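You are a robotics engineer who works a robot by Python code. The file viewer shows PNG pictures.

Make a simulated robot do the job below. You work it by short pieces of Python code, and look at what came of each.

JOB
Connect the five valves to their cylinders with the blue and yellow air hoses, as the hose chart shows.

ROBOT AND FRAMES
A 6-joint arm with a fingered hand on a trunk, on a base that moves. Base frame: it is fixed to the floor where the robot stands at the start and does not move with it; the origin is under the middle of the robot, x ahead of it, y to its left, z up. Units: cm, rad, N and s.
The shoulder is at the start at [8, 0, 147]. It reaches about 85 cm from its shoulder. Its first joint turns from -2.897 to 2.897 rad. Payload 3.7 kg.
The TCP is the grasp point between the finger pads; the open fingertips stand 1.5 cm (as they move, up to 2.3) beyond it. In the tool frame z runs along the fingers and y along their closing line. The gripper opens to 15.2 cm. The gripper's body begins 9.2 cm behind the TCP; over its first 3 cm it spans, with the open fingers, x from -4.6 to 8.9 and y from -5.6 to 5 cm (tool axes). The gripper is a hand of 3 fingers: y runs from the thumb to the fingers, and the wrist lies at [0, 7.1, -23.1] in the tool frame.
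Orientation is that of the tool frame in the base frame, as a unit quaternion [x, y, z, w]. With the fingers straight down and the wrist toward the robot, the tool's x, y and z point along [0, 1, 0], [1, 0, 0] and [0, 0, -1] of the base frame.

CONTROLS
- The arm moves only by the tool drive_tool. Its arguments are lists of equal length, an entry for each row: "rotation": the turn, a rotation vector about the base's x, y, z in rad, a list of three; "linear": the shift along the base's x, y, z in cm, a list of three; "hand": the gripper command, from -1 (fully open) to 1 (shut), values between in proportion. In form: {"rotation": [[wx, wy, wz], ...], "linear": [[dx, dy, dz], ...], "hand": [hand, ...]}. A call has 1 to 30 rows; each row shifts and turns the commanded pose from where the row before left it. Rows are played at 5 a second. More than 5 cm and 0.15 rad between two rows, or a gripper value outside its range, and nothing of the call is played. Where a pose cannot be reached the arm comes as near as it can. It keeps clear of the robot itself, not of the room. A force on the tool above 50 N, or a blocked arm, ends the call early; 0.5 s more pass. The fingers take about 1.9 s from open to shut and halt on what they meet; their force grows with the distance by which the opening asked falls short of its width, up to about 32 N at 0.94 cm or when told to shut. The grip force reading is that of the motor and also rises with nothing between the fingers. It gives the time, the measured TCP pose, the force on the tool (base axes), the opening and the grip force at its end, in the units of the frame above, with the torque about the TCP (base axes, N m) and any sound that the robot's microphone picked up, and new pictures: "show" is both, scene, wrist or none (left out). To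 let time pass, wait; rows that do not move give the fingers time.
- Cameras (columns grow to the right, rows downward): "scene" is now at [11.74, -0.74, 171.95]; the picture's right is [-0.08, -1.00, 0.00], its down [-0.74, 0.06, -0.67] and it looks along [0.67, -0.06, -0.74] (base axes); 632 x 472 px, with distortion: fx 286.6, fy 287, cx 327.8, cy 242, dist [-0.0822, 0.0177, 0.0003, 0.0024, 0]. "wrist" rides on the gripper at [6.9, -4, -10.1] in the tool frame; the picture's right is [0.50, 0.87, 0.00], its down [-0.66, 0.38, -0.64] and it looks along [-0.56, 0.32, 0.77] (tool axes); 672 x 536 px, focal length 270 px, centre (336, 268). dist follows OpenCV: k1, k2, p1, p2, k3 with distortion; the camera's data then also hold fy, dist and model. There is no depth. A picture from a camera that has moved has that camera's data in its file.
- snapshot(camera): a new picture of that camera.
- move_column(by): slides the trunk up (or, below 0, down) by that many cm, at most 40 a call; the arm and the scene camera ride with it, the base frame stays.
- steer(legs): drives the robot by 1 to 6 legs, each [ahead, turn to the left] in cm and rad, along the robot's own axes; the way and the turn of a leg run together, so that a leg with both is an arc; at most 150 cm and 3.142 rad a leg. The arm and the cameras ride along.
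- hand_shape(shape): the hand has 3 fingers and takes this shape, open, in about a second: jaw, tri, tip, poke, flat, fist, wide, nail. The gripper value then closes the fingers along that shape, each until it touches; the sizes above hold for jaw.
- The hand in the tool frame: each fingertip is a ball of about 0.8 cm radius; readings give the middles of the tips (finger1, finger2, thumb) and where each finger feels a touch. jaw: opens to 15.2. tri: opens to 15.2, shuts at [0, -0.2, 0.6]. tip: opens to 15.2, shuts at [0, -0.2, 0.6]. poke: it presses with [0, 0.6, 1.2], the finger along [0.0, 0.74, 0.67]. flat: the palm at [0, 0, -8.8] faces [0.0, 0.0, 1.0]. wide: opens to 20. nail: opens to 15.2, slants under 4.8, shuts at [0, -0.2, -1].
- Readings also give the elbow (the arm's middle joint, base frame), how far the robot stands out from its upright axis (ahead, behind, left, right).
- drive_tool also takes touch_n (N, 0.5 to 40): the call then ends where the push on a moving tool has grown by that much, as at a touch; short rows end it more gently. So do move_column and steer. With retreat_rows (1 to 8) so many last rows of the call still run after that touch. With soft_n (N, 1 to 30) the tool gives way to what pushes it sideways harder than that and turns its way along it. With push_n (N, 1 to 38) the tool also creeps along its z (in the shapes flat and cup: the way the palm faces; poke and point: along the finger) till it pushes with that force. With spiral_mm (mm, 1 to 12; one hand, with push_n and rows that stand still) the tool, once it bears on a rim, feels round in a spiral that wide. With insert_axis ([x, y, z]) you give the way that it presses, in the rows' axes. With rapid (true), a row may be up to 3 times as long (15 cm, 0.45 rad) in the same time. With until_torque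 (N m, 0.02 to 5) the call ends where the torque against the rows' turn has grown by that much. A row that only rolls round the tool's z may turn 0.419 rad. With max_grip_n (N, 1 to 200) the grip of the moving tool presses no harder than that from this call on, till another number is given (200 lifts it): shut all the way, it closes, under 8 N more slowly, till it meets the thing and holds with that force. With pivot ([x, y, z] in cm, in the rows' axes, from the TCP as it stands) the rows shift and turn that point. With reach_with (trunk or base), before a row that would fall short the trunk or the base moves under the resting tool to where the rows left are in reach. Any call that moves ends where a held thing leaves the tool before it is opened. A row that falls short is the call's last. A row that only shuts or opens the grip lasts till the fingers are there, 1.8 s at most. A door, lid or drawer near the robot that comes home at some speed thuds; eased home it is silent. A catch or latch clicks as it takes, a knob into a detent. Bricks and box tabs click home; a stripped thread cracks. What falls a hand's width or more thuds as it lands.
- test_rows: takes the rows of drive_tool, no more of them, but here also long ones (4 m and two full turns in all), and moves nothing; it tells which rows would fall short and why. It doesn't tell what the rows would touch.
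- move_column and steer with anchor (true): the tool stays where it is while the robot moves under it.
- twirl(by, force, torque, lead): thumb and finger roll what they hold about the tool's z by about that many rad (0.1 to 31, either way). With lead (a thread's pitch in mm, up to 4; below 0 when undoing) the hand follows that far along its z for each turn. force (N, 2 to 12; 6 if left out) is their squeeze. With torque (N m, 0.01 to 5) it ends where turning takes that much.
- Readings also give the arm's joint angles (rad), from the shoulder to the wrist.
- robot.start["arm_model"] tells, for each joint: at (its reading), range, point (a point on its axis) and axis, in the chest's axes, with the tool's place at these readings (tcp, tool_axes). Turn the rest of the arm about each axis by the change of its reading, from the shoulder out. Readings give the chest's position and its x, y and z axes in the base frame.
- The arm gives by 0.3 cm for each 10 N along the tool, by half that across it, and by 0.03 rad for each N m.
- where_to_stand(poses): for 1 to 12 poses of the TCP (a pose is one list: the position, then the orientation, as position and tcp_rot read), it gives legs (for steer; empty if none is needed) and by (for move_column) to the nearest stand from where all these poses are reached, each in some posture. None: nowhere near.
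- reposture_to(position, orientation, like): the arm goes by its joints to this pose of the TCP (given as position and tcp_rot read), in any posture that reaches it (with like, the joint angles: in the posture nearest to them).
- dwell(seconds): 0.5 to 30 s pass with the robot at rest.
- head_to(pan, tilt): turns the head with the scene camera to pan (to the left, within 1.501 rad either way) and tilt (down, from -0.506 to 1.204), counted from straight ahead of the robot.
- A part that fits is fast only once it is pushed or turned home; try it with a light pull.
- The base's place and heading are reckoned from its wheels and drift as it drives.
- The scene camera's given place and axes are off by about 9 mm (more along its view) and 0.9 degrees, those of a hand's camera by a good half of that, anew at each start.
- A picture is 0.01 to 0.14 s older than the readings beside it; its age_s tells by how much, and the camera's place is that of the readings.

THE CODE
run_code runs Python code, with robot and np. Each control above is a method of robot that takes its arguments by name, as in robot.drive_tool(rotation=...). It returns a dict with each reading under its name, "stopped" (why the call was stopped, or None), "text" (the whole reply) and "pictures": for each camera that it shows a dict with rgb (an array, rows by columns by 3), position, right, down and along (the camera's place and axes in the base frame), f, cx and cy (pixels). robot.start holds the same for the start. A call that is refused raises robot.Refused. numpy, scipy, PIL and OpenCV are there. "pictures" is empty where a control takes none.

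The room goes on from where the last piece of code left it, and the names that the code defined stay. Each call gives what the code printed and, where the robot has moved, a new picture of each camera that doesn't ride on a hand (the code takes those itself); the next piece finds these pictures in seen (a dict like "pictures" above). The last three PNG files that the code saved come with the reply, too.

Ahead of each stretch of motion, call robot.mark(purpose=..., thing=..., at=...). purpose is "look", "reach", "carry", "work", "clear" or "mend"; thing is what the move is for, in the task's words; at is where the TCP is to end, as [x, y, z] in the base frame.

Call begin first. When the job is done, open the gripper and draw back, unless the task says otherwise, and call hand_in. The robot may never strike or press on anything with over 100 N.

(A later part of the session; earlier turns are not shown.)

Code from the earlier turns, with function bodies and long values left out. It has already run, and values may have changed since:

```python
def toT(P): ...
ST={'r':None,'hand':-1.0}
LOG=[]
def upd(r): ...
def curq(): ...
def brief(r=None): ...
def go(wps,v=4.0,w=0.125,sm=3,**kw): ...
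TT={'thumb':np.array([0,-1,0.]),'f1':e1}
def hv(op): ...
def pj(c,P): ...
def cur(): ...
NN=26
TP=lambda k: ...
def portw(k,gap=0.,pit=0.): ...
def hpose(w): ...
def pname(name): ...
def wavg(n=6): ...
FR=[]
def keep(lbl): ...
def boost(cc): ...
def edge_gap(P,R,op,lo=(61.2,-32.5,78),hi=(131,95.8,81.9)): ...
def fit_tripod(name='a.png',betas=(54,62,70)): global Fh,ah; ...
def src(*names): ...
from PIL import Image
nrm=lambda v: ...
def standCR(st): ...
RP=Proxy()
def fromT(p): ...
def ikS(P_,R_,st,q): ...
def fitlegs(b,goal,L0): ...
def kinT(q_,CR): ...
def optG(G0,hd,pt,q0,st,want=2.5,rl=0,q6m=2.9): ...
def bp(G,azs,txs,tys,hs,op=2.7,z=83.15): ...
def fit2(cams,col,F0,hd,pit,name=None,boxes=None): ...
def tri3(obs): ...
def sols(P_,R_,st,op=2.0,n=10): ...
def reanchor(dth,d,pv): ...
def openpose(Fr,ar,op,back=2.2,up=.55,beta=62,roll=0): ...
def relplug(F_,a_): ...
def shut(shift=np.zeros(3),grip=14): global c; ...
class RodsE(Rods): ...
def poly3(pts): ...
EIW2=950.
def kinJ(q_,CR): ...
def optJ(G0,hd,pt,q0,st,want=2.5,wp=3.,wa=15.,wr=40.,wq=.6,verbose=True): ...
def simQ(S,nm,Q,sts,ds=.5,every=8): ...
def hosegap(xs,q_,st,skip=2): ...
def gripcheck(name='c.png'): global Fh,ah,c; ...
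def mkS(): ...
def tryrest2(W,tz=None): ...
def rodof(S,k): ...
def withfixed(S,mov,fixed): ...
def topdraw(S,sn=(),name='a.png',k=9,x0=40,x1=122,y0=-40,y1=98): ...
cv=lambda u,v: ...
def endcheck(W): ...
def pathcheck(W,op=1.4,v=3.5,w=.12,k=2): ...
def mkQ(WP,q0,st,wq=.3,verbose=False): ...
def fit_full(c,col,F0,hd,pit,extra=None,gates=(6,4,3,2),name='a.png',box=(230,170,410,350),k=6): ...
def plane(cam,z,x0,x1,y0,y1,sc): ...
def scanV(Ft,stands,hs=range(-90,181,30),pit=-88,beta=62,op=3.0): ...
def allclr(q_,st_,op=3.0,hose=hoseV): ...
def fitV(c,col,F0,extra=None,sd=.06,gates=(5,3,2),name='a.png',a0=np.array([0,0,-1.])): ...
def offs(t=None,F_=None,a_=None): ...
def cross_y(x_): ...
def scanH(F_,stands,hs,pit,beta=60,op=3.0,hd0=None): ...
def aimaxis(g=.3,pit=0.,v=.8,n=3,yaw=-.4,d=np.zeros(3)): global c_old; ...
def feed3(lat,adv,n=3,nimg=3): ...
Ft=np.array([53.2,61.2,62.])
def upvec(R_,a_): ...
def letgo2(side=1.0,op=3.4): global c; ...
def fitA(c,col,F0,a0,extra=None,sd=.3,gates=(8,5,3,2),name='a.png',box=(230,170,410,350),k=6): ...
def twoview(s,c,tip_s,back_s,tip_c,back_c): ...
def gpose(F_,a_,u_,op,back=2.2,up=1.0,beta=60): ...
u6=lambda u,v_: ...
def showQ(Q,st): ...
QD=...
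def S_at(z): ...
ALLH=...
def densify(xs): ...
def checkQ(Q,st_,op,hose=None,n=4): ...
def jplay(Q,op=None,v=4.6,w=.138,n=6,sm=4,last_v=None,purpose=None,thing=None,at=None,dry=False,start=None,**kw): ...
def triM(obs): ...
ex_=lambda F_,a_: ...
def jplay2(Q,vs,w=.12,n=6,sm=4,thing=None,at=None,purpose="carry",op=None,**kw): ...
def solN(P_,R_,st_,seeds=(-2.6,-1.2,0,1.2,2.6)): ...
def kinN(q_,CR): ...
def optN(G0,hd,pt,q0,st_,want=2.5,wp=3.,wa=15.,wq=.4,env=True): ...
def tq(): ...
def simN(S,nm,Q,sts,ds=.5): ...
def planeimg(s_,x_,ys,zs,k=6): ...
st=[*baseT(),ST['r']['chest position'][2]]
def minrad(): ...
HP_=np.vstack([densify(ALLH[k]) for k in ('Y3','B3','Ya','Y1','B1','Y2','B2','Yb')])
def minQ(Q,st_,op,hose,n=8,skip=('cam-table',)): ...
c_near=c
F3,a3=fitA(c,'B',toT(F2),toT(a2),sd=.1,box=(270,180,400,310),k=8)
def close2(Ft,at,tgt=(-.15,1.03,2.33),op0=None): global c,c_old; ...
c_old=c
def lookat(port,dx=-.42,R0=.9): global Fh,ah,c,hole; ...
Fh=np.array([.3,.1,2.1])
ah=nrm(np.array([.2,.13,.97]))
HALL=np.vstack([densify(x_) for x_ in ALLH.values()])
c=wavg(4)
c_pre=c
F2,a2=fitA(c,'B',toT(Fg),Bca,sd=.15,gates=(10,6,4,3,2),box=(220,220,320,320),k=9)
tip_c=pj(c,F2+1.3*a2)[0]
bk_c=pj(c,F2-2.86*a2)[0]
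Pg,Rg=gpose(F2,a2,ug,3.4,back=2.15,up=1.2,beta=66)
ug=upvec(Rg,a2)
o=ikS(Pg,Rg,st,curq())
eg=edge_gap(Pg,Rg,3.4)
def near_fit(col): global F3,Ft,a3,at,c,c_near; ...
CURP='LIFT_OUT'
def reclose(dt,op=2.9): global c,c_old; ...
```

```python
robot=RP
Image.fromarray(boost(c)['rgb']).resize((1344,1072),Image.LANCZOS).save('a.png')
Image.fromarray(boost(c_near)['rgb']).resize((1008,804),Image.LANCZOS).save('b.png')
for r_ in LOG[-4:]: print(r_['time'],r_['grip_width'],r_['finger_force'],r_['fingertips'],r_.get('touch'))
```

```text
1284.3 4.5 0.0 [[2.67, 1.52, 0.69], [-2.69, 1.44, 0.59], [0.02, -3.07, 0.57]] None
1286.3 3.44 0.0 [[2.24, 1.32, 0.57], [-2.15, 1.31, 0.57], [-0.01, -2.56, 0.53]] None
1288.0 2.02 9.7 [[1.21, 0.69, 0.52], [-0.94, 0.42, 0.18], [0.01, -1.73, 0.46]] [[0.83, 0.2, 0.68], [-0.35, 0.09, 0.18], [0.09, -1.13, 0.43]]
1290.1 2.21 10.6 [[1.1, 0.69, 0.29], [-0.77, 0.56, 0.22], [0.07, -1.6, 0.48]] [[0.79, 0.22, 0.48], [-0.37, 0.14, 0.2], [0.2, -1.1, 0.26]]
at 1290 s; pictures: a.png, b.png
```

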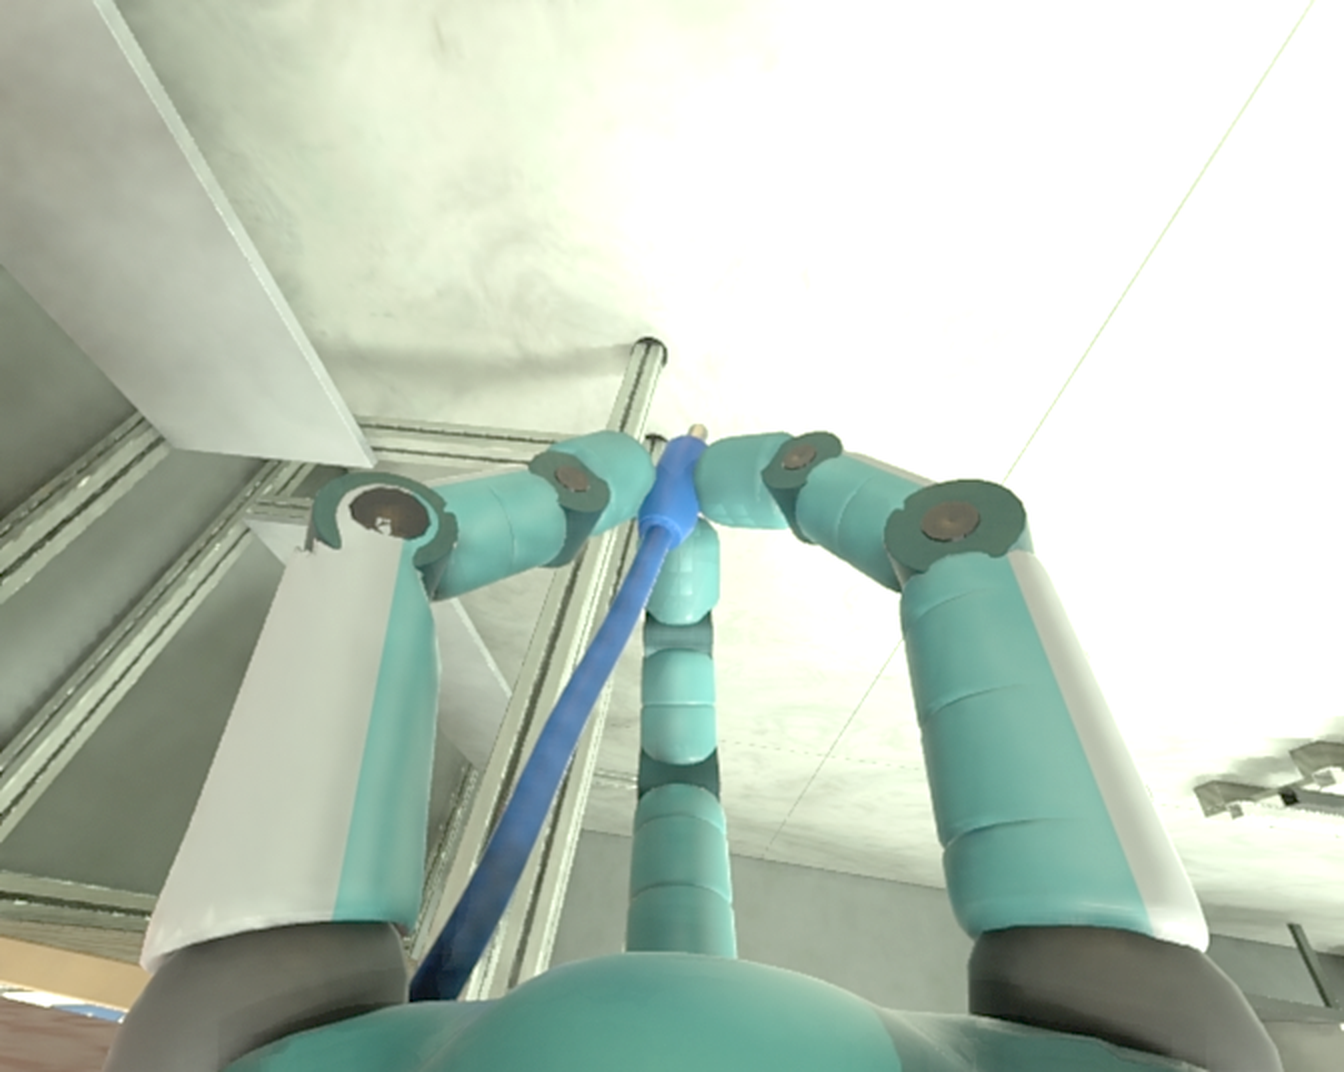

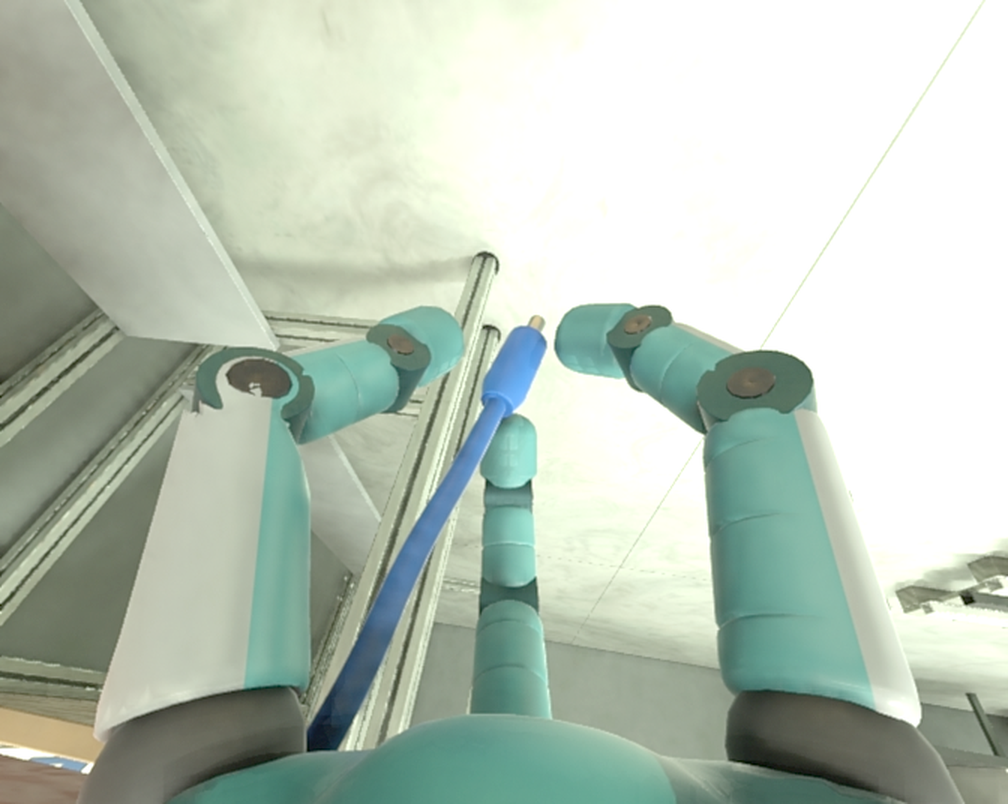

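```python
robot=RP
robot=RP
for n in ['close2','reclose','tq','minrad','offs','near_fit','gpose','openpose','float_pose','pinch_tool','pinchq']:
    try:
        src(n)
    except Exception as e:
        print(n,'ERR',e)
c=wavg(3)
Image.fromarray(c['rgb']).resize((1008,804),Image.LANCZOS).save('a.png')
Image.fromarray(c['rgb'][170:330,260:420]).resize((960,960),Image.LANCZOS).save('b.png')
```

```text
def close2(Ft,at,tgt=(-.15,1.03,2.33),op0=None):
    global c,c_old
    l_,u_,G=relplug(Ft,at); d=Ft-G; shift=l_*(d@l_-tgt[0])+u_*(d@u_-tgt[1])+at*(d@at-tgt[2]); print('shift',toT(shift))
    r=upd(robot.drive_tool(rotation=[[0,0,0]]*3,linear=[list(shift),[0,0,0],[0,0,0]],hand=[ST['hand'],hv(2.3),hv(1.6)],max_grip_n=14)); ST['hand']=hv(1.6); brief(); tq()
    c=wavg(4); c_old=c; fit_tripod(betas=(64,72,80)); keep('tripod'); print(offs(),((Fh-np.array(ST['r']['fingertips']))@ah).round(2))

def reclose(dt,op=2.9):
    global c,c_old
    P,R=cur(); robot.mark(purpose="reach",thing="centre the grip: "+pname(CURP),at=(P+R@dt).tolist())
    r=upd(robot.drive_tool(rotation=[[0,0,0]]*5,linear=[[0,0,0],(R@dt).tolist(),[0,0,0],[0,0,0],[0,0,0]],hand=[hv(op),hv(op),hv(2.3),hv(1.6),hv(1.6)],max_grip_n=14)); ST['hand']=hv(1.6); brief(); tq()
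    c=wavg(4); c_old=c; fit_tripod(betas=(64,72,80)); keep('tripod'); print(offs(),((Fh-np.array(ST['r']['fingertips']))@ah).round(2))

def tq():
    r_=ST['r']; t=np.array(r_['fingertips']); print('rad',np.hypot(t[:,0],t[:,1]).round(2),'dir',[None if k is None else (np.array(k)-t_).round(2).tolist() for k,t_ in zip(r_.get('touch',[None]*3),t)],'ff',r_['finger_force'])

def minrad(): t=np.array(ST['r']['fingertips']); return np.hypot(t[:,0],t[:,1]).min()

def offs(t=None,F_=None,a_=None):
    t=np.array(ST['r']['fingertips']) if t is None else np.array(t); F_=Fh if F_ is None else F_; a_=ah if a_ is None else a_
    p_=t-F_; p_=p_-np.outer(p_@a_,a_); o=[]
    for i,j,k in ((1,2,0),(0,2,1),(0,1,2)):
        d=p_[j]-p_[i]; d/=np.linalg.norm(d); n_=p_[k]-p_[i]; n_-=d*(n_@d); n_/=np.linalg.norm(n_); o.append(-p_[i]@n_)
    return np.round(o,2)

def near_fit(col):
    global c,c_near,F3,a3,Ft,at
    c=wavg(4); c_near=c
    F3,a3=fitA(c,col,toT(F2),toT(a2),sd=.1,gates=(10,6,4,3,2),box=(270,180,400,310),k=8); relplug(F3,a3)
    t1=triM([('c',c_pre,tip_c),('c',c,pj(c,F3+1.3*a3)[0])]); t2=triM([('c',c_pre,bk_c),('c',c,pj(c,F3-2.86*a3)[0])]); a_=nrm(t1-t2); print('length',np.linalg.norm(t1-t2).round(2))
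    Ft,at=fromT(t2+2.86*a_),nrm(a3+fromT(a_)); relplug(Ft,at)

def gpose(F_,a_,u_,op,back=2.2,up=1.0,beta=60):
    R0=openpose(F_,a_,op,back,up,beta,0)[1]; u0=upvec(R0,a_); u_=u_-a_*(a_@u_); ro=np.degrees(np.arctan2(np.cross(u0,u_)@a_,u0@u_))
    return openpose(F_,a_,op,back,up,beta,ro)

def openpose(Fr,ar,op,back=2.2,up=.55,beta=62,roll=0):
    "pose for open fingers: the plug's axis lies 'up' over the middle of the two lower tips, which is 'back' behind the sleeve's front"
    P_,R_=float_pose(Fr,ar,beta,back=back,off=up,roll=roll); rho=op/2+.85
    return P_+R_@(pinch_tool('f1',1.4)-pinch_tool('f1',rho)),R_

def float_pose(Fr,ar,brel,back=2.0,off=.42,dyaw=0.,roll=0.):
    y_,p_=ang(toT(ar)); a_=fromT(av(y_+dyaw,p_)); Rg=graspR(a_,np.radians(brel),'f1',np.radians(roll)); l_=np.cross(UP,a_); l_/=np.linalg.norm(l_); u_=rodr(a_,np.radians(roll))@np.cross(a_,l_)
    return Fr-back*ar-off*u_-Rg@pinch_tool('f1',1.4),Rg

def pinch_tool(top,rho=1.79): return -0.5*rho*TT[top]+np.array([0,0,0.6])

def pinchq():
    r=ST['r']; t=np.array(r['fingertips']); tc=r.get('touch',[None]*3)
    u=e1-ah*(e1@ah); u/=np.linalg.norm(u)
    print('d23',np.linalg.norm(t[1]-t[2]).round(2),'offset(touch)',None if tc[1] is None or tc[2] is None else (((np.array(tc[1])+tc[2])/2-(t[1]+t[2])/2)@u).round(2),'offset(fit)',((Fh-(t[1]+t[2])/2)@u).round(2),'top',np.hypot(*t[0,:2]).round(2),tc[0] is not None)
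at 1290 s; pictures: a.png, b.png
```

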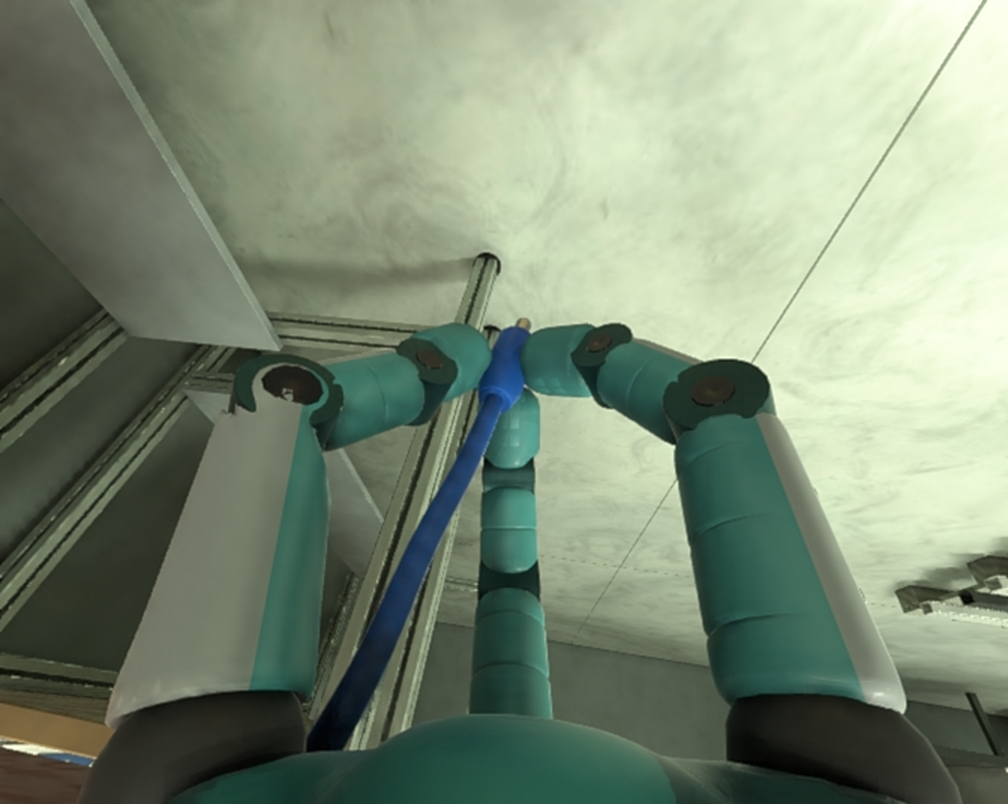

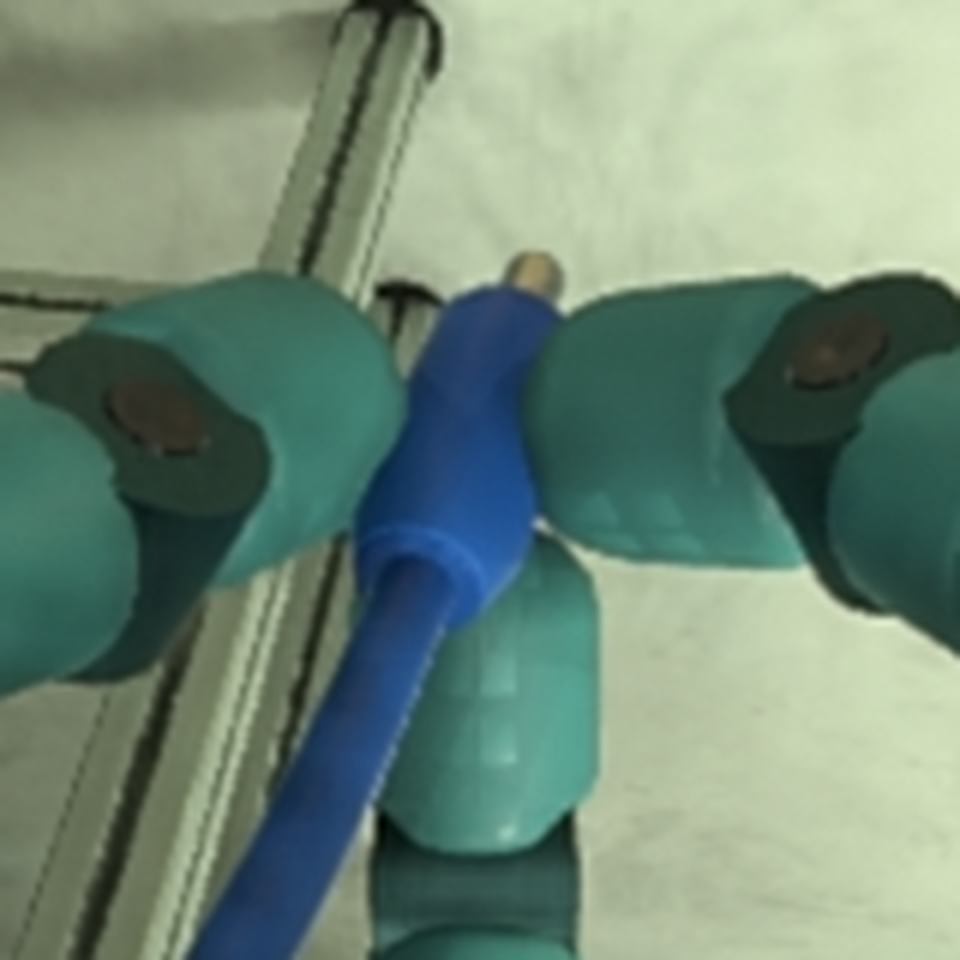

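```python
robot=RP
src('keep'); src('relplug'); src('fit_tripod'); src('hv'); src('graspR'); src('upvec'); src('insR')
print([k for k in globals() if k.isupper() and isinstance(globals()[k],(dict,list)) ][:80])
print('Fh',Fh,'ah',ah,'TT',TT)
print('Ft',toT(Ft),toT(at)); relplug(Ft,at)
P,R=cur(); print('free axis in tool',R.T@at,'free F in tool',R.T@(Ft-P))
```

```text
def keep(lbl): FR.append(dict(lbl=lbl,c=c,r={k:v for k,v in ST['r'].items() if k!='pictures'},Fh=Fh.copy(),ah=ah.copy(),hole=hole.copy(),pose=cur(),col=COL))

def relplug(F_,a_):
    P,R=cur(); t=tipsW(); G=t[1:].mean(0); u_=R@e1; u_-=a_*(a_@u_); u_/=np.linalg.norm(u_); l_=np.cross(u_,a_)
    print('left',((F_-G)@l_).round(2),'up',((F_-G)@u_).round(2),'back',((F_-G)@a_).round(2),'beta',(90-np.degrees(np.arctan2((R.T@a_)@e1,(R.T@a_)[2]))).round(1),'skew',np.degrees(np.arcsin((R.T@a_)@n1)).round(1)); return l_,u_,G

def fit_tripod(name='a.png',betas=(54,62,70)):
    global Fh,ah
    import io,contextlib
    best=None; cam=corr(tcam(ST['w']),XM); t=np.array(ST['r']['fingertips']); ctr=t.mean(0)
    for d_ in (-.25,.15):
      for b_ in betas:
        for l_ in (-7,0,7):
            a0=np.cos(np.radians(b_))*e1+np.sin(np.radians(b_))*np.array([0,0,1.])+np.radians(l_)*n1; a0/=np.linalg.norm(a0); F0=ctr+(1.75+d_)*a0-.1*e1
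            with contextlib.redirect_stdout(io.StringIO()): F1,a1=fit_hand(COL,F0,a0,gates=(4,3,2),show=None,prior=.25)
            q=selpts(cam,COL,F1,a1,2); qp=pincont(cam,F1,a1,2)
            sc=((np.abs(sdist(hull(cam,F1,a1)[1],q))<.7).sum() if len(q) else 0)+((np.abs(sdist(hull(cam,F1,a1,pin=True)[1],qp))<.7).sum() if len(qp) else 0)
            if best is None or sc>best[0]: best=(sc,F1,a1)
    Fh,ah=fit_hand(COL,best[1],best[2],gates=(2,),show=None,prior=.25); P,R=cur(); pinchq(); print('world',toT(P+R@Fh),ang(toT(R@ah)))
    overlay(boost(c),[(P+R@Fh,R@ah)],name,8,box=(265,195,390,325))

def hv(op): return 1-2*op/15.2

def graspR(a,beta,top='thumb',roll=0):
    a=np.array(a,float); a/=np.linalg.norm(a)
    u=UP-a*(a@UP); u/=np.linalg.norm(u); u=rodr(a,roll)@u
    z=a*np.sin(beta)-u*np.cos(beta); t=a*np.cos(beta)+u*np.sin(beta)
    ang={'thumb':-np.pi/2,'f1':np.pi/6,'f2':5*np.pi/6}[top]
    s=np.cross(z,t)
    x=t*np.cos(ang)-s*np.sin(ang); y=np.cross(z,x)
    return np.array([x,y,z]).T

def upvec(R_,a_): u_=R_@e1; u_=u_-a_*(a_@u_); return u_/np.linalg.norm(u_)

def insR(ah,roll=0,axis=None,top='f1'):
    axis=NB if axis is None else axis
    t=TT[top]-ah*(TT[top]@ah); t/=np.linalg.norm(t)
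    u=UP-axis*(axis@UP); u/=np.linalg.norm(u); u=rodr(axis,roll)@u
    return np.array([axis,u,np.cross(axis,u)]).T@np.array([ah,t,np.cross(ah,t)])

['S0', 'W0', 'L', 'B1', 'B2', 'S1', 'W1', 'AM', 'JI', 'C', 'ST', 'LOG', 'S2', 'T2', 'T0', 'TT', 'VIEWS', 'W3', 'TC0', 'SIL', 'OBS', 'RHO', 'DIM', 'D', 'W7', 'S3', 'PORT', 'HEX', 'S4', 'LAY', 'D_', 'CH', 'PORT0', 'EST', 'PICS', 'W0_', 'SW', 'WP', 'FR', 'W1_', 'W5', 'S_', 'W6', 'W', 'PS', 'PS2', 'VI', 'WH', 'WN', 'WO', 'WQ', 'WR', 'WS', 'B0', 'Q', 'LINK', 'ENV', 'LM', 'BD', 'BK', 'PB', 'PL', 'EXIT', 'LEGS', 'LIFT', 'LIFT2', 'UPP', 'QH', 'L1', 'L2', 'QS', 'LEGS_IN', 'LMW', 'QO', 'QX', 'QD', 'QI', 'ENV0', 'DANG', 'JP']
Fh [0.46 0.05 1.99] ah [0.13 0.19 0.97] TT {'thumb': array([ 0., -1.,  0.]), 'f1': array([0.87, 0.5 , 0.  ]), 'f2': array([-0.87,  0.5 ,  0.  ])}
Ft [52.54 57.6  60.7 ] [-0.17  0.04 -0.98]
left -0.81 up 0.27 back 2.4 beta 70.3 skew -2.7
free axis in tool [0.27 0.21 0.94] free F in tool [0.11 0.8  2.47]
at 1290 s; pictures: none, as the robot has not moved
```

```python
robot=RP
ims=[]
for i,f in enumerate(FR):
    if f['lbl'] in('tripod','look'):
        t=np.array(f['r']['fingertips']); print(i,f['lbl'],f['col'],'t',f['r']['time'],'rad',np.hypot(t[:,0],t[:,1]).round(2),'z',t[:,2].round(2),'w',f['r']['grip_width'],'ff',f['r']['finger_force'],'Fh',f['Fh'].round(2),'ah',f['ah'].round(2))
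idx=[i for i,f in enumerate(FR) if f['lbl']=='tripod'][-8:]
tiles=[]
for i in idx:
    im=Image.fromarray(FR[i]['c']['rgb'][190:536,160:460]).resize((390,450),Image.LANCZOS)
    from PIL import ImageDraw
    ImageDraw.Draw(im).text((5,5),str(i),fill=(255,0,0)); tiles.append(np.array(im))
while len(tiles)<8: tiles.append(np.zeros_like(tiles[0]))
Image.fromarray(np.vstack([np.hstack(tiles[:4]),np.hstack(tiles[4:])])).save('a.png')
```

```text
5 look Y t 194.3 rad [0.99 1.46 1.49] z [0.31 0.51 0.54] w 1.53 ff 3.3 Fh [0.16 0.16 2.49] ah [0.45 0.3  0.84]
13 look Y t 220.7 rad [1.   1.35 1.57] z [0.41 0.54 0.52] w 1.64 ff 3.1 Fh [0.28 0.06 2.17] ah [0.55 0.3  0.78]
24 tripod Y t 256.8 rad [1.16 1.38 1.31] z [0.57 0.64 0.59] w 1.08 ff 9.7 Fh [0.34 0.41 2.22] ah [0.27 0.23 0.93]
25 look Y t 260.9 rad [1.16 1.38 1.31] z [0.51 0.64 0.59] w 1.0 ff 9.5 Fh [0.35 0.36 2.27] ah [0.27 0.21 0.94]
32 tripod B t 280.3 rad [1.4  1.47 1.22] z [0.52 0.61 0.6 ] w 1.22 ff 9.6 Fh [0.01 0.03 1.26] ah [0.67 0.3  0.68]
33 tripod B t 284.1 rad [1.27 1.47 1.22] z [0.65 0.61 0.6 ] w 1.14 ff 12.3 Fh [0.38 0.98 2.54] ah [0.21 0.37 0.9 ]
34 look B t 289.0 rad [1.24 1.49 1.27] z [0.49 0.42 0.5 ] w 1.21 ff 14.5 Fh [0.41 0.4  2.43] ah [0.3  0.18 0.94]
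41 tripod B t 307.8 rad [1.04 1.41 1.64] z [0.27 0.45 0.49] w 1.85 ff 10.6 Fh [0.42 0.2  2.12] ah [0.39 0.27 0.88]
43 look B t 313.4 rad [0.79 1.41 1.64] z [0.05 0.45 0.49] w 1.83 ff 10.2 Fh [0.29 0.09 2.28] ah [0.34 0.22 0.91]
50 tripod B t 333.5 rad [0.72 1.84 1.35] z [0.67 0.58 0.66] w 0.74 ff 0.1 Fh [0.48 0.05 2.93] ah [0.51 0.12 0.85]
53 tripod B t 353.0 rad [0.82 1.42 1.64] z [0.24 0.37 0.32] w 2.15 ff 13.9 Fh [0.23 0.2  2.18] ah [0.35 0.29 0.89]
54 tripod B t 356.4 rad [1.42 1.49 1.05] z [0.51 0.45 0.18] w 2.0 ff 14.0 Fh [0.23 0.2  2.18] ah [0.35 0.29 0.89]
55 tripod B t 358.6 rad [1.68 2.23 0.81] z [0.6  0.64 0.69] w 1.02 ff 3.3 Fh [0.29 0.81 2.51] ah [0.22 0.26 0.94]
58 tripod B t 375.5 rad [1.27 0.95 1.69] z [0.59 0.46 0.47] w 1.6 ff 10.1 Fh [ 0.54 -0.16  1.83] ah [0.32 0.16 0.93]
59 look B t 380.0 rad [1.21 0.95 1.69] z [0.49 0.46 0.47] w 1.53 ff 9.3 Fh [ 0.52 -0.17  1.83] ah [0.29 0.16 0.94]
64 tripod B t 421.5 rad [1.04 1.45 1.26] z [0.34 0.47 0.55] w 1.47 ff 10.3 Fh [0.17 0.43 1.79] ah [0.38 0.37 0.85]
65 look B t 426.8 rad [1.04 1.39 1.26] z [0.34 0.54 0.55] w 1.37 ff 13.7 Fh [0.18 0.35 1.83] ah [0.31 0.3  0.9 ]
70 tripod Y t 452.5 rad [1.31 1.18 1.4 ] z [0.44 0.5  0.49] w 1.37 ff 14.5 Fh [0.5  0.25 1.96] ah [0.29 0.23 0.93]
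71 look Y t 461.5 rad [1.28 1.18 1.28] z [0.51 0.5  0.43] w 1.4 ff 13.4 Fh [0.36 0.14 2.04] ah [0.21 0.12 0.97]
77 tripod Y t 488.5 rad [1.27 1.45 1.2 ] z [0.61 0.57 0.66] w 1.08 ff 10.3 Fh [0.21 0.41 1.81] ah [0.2  0.21 0.96]
78 look Y t 495.4 rad [1.27 1.45 1.13] z [0.61 0.57 0.53] w 1.09 ff 9.7 Fh [0.15 0.36 1.88] ah [0.2  0.16 0.97]
84 tripod B t 528.7 rad [1.3  1.23 1.39] z [0.29 0.41 0.4 ] w 1.94 ff 14.1 Fh [0.31 0.33 1.79] ah [0.23 0.28 0.93]
85 look B t 534.9 rad [1.24 1.33 1.41] z [0.37 0.48 0.5 ] w 1.66 ff 9.7 Fh [0.31 0.37 1.9 ] ah [0.26 0.29 0.92]
89 tripod Y t 865.8 rad [0.8  1.42 1.49] z [0.47 0.68 0.66] w 1.22 ff 9.7 Fh [0.16 0.03 2.27] ah [0.34 0.18 0.92]
90 look Y t 919.4 rad [0.37 1.42 1.4 ] z [0.25 0.52 0.58] w 1.24 ff 9.6 Fh [-0.27 -0.08  2.51] ah [0.3  0.18 0.94]
92 tripod Y t 951.1 rad [1.14 0.94 1.71] z [0.66 0.66 0.53] w 1.08 ff 9.4 Fh [ 0.48 -0.26  1.91] ah [0.24 0.11 0.97]
93 look Y t 984.5 rad [1.14 0.81 1.62] z [0.66 0.52 0.57] w 1.16 ff 9.4 Fh [ 0.38 -0.34  1.9 ] ah [0.09 0.04 1.  ]
97 tripod Y t 1008.8 rad [1.29 1.15 1.45] z [0.58 0.61 0.55] w 1.03 ff 10.3 Fh [0.38 0.19 1.99] ah [0.17 0.2  0.96]
102 tripod B t 1041.0 rad [1.36 0.72 1.58] z [0.47 0.51 0.54] w 1.33 ff 9.8 Fh [ 0.68 -0.16  1.98] ah [0.23 0.12 0.97]
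103 tripod Y t 1178.4 rad [1.23 1.2  1.44] z [0.29 0.33 0.38] w 2.11 ff 14.0 Fh [0.48 0.19 2.  ] ah [0.23 0.17 0.96]
104 look Y t 1203.0 rad [1.32 1.1  1.31] z [0.38 0.44 0.37] w 1.82 ff 9.6 Fh [ 0.34 -0.02  2.13] ah [0.14 0.04 0.99]
108 tripod B t 1231.7 rad [1.11 1.27 1.44] z [0.45 0.45 0.5 ] w 1.75 ff 7.0 Fh [0.28 0.1  2.18] ah [0.23 0.15 0.96]
109 look B t 1264.9 rad [1.15 1.14 1.46] z [0.35 0.32 0.43] w 1.69 ff 13.6 Fh [ 0.13 -0.03  2.1 ] ah [0.08 0.1  0.99]
113 tripod B t 1288.0 rad [1.39 1.03 1.73] z [0.52 0.18 0.46] w 2.02 ff 9.7 Fh [ 0.45 -0.12  1.78] ah [0.16 0.15 0.98]
114 tripod B t 1290.1 rad [1.3  0.95 1.6 ] z [0.29 0.22 0.48] w 2.21 ff 10.6 Fh [0.46 0.05 1.99] ah [0.13 0.19 0.97]
at 1290 s; pictures: a.png
```

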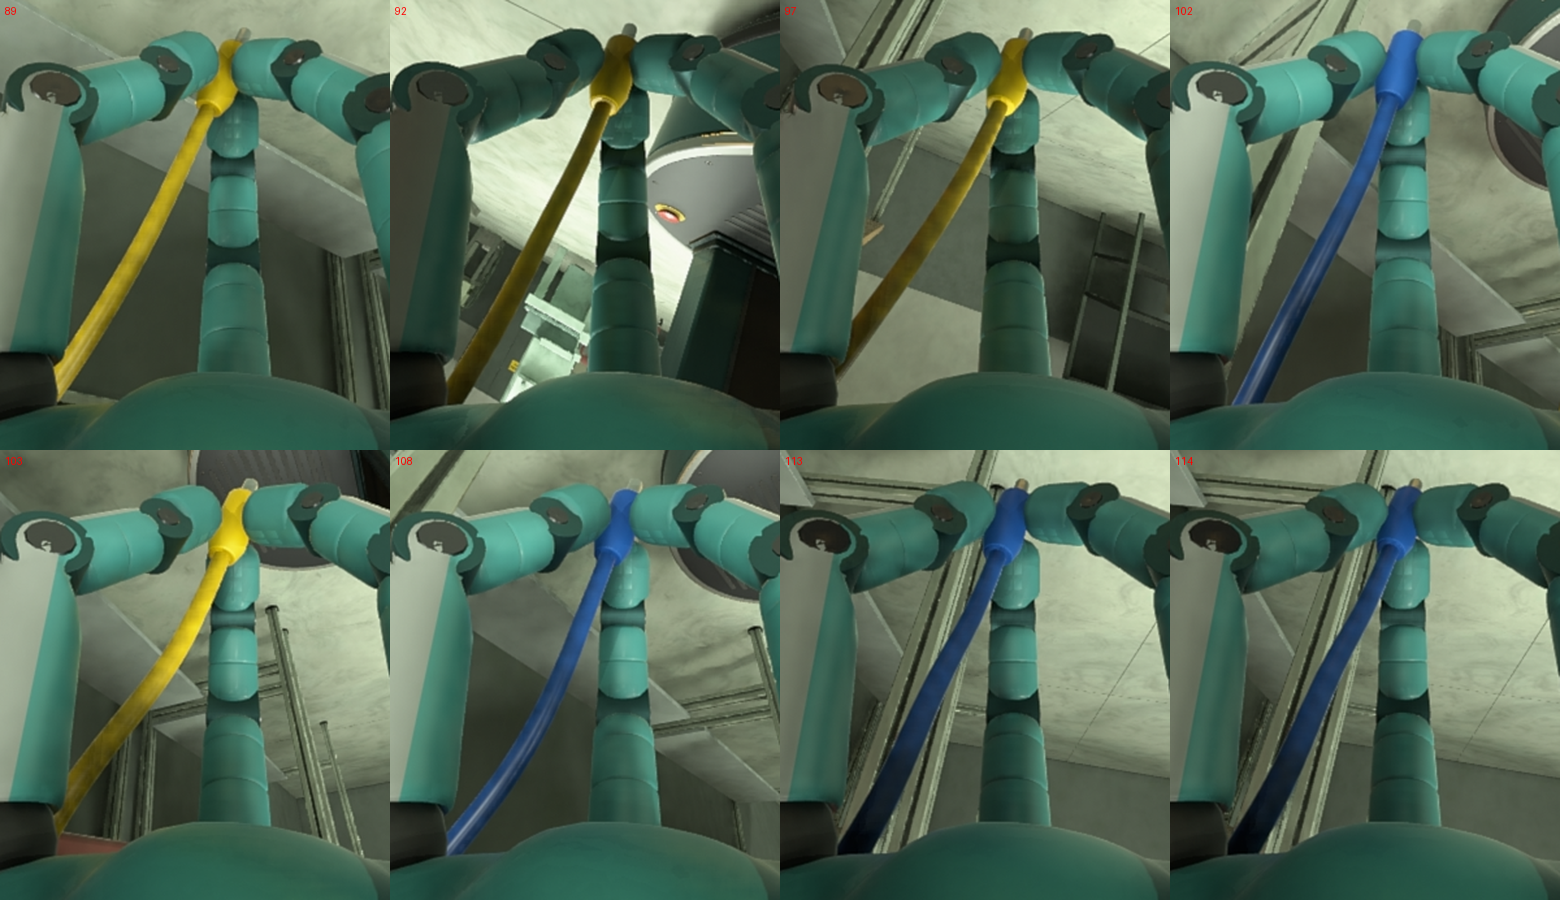

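```python
robot=RP
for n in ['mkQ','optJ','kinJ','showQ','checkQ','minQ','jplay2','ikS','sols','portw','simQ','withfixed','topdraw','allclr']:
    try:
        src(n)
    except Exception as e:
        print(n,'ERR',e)
print(np.round(QD,2)[::max(1,len(QD)//10)]); print(list(ALLH.keys()), type(HALL), np.shape(HALL), np.shape(HP_))
```

```text
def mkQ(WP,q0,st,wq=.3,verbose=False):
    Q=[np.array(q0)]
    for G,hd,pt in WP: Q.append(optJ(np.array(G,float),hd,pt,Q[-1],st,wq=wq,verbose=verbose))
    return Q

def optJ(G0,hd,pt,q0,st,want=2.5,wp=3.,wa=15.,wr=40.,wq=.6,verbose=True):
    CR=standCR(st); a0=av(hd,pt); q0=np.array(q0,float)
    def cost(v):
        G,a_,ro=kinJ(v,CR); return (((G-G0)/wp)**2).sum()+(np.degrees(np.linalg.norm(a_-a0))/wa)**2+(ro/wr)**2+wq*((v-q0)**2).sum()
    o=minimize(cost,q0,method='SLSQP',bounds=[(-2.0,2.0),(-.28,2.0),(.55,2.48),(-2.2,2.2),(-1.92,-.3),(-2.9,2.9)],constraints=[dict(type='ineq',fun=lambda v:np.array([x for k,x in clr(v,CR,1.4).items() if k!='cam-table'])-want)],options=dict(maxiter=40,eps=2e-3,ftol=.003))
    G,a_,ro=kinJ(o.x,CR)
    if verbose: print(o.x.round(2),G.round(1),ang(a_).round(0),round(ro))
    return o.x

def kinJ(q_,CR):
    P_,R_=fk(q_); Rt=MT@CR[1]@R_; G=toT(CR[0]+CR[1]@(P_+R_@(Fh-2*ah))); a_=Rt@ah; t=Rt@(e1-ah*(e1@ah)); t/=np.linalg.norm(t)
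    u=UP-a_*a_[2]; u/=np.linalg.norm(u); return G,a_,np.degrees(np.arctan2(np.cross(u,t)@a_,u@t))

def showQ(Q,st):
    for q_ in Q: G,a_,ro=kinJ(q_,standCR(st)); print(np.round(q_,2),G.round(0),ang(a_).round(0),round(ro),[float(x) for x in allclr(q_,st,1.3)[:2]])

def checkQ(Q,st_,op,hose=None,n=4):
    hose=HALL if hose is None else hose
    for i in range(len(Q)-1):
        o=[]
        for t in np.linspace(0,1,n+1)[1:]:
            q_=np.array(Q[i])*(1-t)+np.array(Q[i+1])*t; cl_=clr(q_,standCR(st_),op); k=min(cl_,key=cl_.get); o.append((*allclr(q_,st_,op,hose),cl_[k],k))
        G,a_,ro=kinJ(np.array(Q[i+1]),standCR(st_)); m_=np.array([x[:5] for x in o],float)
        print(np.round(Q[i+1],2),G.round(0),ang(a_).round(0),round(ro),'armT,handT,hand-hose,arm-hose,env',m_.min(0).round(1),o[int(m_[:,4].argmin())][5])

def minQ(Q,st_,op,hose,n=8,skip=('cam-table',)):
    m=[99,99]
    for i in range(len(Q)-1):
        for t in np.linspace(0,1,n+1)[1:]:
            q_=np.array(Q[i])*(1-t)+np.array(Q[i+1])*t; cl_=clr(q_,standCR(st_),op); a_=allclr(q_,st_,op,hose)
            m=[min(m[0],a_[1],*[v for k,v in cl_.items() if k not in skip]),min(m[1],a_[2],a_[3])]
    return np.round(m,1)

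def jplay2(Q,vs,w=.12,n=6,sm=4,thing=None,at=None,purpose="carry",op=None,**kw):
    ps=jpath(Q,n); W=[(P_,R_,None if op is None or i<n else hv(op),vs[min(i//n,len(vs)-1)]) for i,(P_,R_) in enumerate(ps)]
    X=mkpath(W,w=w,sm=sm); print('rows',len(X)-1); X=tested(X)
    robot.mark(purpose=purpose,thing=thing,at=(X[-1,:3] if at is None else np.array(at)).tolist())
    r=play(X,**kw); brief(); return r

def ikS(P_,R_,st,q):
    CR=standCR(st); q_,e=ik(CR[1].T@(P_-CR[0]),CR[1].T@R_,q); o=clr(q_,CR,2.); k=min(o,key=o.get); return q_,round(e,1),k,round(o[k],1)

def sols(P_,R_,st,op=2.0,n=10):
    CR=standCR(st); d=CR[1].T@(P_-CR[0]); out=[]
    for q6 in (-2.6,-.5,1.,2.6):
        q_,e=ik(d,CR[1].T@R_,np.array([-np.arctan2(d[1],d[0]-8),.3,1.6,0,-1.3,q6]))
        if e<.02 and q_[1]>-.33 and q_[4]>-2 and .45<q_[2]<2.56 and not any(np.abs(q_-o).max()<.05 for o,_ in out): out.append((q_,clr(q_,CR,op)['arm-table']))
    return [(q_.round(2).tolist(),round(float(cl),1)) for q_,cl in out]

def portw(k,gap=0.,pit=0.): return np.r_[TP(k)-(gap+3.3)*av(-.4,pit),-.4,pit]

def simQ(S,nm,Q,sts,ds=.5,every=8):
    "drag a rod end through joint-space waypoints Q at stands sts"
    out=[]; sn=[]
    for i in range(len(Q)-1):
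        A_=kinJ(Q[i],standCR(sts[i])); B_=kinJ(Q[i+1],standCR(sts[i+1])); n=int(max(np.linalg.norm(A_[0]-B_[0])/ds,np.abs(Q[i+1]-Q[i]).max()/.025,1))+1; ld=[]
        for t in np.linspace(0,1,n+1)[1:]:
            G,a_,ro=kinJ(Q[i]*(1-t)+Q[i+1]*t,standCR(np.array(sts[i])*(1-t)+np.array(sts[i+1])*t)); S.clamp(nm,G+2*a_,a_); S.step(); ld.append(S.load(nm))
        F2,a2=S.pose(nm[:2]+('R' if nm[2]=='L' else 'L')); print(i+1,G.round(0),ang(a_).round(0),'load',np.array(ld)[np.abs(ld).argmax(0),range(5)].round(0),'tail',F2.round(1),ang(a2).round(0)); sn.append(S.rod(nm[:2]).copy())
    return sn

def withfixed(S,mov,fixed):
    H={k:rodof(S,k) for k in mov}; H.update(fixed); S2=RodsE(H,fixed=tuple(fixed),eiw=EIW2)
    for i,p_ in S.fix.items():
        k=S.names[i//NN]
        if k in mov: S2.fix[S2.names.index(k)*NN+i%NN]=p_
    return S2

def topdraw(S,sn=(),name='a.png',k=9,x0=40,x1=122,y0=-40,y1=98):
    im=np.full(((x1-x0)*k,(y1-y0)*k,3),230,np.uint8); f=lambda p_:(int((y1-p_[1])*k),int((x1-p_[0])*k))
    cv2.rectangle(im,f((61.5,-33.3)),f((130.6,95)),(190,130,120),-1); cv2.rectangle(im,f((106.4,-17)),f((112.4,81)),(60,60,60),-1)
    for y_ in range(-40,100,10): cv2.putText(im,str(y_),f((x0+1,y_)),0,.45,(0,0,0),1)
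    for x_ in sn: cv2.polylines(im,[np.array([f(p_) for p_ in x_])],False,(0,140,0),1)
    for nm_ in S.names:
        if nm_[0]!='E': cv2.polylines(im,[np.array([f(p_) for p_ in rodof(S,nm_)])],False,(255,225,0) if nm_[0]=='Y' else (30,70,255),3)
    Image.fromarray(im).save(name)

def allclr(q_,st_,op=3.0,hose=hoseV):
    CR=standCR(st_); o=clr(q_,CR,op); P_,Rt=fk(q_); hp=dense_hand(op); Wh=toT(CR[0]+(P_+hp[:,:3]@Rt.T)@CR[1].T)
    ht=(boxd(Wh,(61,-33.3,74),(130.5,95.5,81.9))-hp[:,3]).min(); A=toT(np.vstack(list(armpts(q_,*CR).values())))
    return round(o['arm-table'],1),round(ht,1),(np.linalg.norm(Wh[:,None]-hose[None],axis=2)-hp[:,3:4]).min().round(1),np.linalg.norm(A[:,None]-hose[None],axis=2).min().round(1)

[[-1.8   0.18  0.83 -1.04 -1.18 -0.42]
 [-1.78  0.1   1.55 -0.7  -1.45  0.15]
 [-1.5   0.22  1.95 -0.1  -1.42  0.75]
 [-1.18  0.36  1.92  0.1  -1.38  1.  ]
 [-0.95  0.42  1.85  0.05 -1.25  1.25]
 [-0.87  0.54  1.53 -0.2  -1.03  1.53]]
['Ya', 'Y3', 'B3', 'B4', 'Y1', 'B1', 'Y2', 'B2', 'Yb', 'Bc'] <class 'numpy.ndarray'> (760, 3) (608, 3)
at 1290 s; pictures: none, as the robot has not moved
```

```python
robot=RP
q0=np.array(ST['r']['joint angles'])[[0,1,3,4,5,6]]
print(st,q0)
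wE=portw('LIFT_OUT',3.8,-1.5)+[-.4,.3,1.,0,0]; PE,RE=hpose(wE); print(wE, sols(PE,RE,st))
qE=ikS(PE,RE,st,np.array([-.55,.52,1.84,.11,-1.4,1.31])); print(qE); qE=qE[0]
w2=wE+[-7,3,1,-8,-4]; P2,R2=hpose(w2); q2=ikS(P2,R2,st,qE); print(q2); q2=q2[0]
QC=[q0,np.array([-1.72,.12,1.6,-.6,-1.6,-.1]),np.array([-1.48,.22,1.98,-.1,-1.48,.7]),np.array([-1.1,.36,2.0,.1,-1.42,1.0]),q2,qE]
checkQ(QC,st,1.3,HP_)
print(minQ(QC,st,1.3,HP_))
print(np.round(ALLH['Bc'][::6],1))
sc_=robot.snapshot(camera='scene')['pictures']['scene']; Image.fromarray(sc_['rgb']).resize((1264,944),Image.LANCZOS).save('a.png')
```

```text
[np.float64(41.65464610646332), np.float64(20.78888077077524), np.float64(3.4190739754989465), 128.22] [-1.67  0.24  1.05 -0.68 -1.66 -0.73]
[ 98.99  51.22 105.75  -0.4   -1.5 ] [([-0.59, 0.36, 2.04, 0.13, -1.33, 1.23], 11.3)]
(array([-0.59,  0.36,  2.04,  0.13, -1.33,  1.23]), np.float64(0.0), 'hand-cyl', np.float64(2.1))
(array([-0.86,  0.38,  2.12, -0.2 , -1.49,  1.53]), np.float64(0.0), 'hand-cyl', np.float64(9.1))
[-1.72  0.12  1.6  -0.6  -1.6  -0.1 ] [52. 68. 77.] [ 89. -32.] -96 armT,handT,hand-hose,arm-hose,env [  8.8   5.   23.6  23.3 -11.3] cam-table
[-1.48  0.22  1.98 -0.1  -1.48  0.7 ] [59. 75. 97.] [62.  0.] -38 armT,handT,hand-hose,arm-hose,env [11.7  5.9 26.  23.8 -2.9] cam-table
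[-1.1   0.36  2.    0.1  -1.42  1.  ] [ 78.  72. 104.] [35.  1.] -14 armT,handT,hand-hose,arm-hose,env [11.2 12.5 16.2 21.  11.2] arm-table
[-0.86  0.38  2.12 -0.2  -1.49  1.53] [ 92.  54. 107.] [-8. -6.] 0 armT,handT,hand-hose,arm-hose,env [11.4 19.7  8.8 19.2  9.2] hand-cyl
[-0.59  0.36  2.04  0.13 -1.33  1.23] [ 99.  51. 106.] [-0. -1.] 0 armT,handT,hand-hose,arm-hose,env [11.3 21.2  9.4 17.9  2.2] hand-cyl
[2.2 8.8]
[[105.9  42.   92.4]
 [ 91.   45.6  86.1]
 [ 75.2  50.9  82.9]
 [ 59.   53.9  80.6]
 [ 53.7  56.4  64.8]]
at 1290 s; pictures: a.png
```

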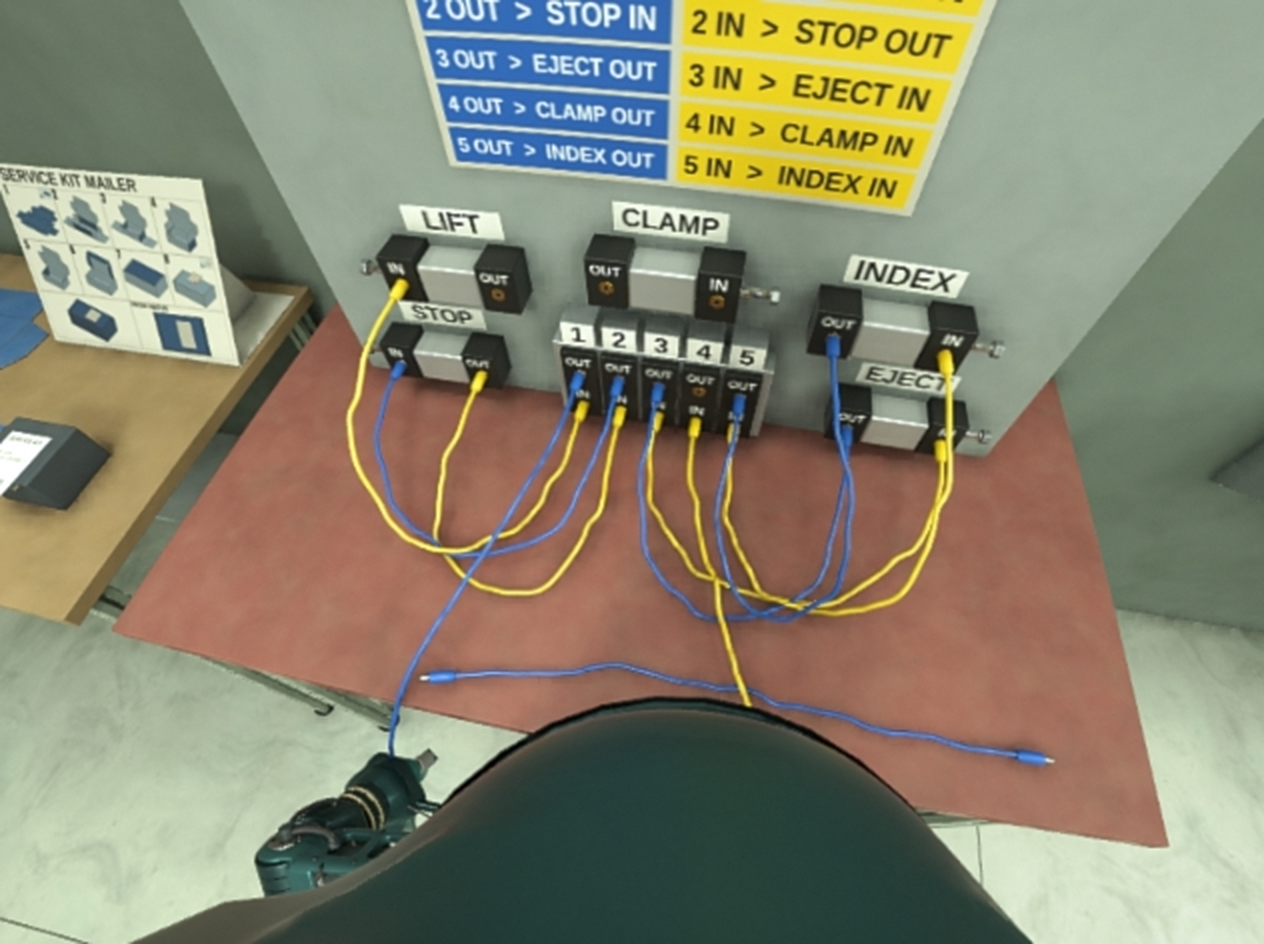

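```python
robot=RP
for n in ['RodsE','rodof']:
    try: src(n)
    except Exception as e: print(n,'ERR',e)
print(NN,{k:np.shape(v) for k,v in ALLH.items()})
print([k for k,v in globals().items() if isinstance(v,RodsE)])
QC=mkQ([((54,63,79),80,-35),((62,68,97),55,-2),((78,63,105),22,0)],q0,st)+[q2,qE]
checkQ(QC,st,1.3,HP_); print(minQ(QC,st,1.3,HP_))
try:
    H={'Bc':ALLH['Bc']}; H.update({k:ALLH[k] for k in ('Ya','Y2','B2')})
    S=RodsE(H,fixed=('Ya','Y2','B2'),eiw=EIW2)
    S.clamp('BcL',TP('1OUT')-np.array([.1,0,0]),np.array([1.,0,0]))
    G,a_,ro=kinJ(q0,standCR(st)); S.clamp('BcR',G+2*a_,a_)
    for i in range(30): S.step()
    print(S.load('BcR'))
    sn=simQ(S,'BcR',QC,[st]*len(QC)); topdraw(S,sn)
except Exception as e:
    import traceback; traceback.print_exc()
```

```text
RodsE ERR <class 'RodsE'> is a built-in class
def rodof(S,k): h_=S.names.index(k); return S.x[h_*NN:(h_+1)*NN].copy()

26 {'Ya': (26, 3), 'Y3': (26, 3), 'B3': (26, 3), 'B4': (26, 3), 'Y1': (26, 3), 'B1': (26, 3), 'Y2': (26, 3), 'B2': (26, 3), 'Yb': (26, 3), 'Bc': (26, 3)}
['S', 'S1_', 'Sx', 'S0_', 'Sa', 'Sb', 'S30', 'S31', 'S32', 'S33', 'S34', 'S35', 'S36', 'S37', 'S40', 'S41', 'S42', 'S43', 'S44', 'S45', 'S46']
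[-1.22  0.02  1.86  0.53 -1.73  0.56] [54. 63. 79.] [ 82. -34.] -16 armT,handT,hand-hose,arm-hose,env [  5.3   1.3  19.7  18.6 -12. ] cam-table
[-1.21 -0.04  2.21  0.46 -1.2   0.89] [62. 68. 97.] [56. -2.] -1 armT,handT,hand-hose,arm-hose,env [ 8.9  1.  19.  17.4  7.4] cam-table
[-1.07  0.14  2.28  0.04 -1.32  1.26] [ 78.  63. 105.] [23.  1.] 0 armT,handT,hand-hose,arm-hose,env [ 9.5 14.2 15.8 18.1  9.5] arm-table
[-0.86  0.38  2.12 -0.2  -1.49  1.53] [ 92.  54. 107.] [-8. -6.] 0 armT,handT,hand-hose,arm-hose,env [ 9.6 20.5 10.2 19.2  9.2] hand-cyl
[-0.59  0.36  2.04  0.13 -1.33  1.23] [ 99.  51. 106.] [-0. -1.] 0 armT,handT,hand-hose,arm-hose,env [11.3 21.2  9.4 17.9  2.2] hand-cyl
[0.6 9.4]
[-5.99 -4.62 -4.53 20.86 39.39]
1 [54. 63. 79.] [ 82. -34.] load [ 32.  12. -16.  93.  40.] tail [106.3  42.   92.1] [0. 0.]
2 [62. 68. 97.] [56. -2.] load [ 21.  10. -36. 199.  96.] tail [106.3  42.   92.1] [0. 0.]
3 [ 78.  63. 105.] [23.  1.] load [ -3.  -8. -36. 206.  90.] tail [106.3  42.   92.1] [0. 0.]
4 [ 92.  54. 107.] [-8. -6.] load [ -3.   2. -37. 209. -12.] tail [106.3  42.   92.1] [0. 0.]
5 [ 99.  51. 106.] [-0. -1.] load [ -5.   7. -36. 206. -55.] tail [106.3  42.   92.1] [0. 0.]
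at 1290 s; pictures: a.png
```

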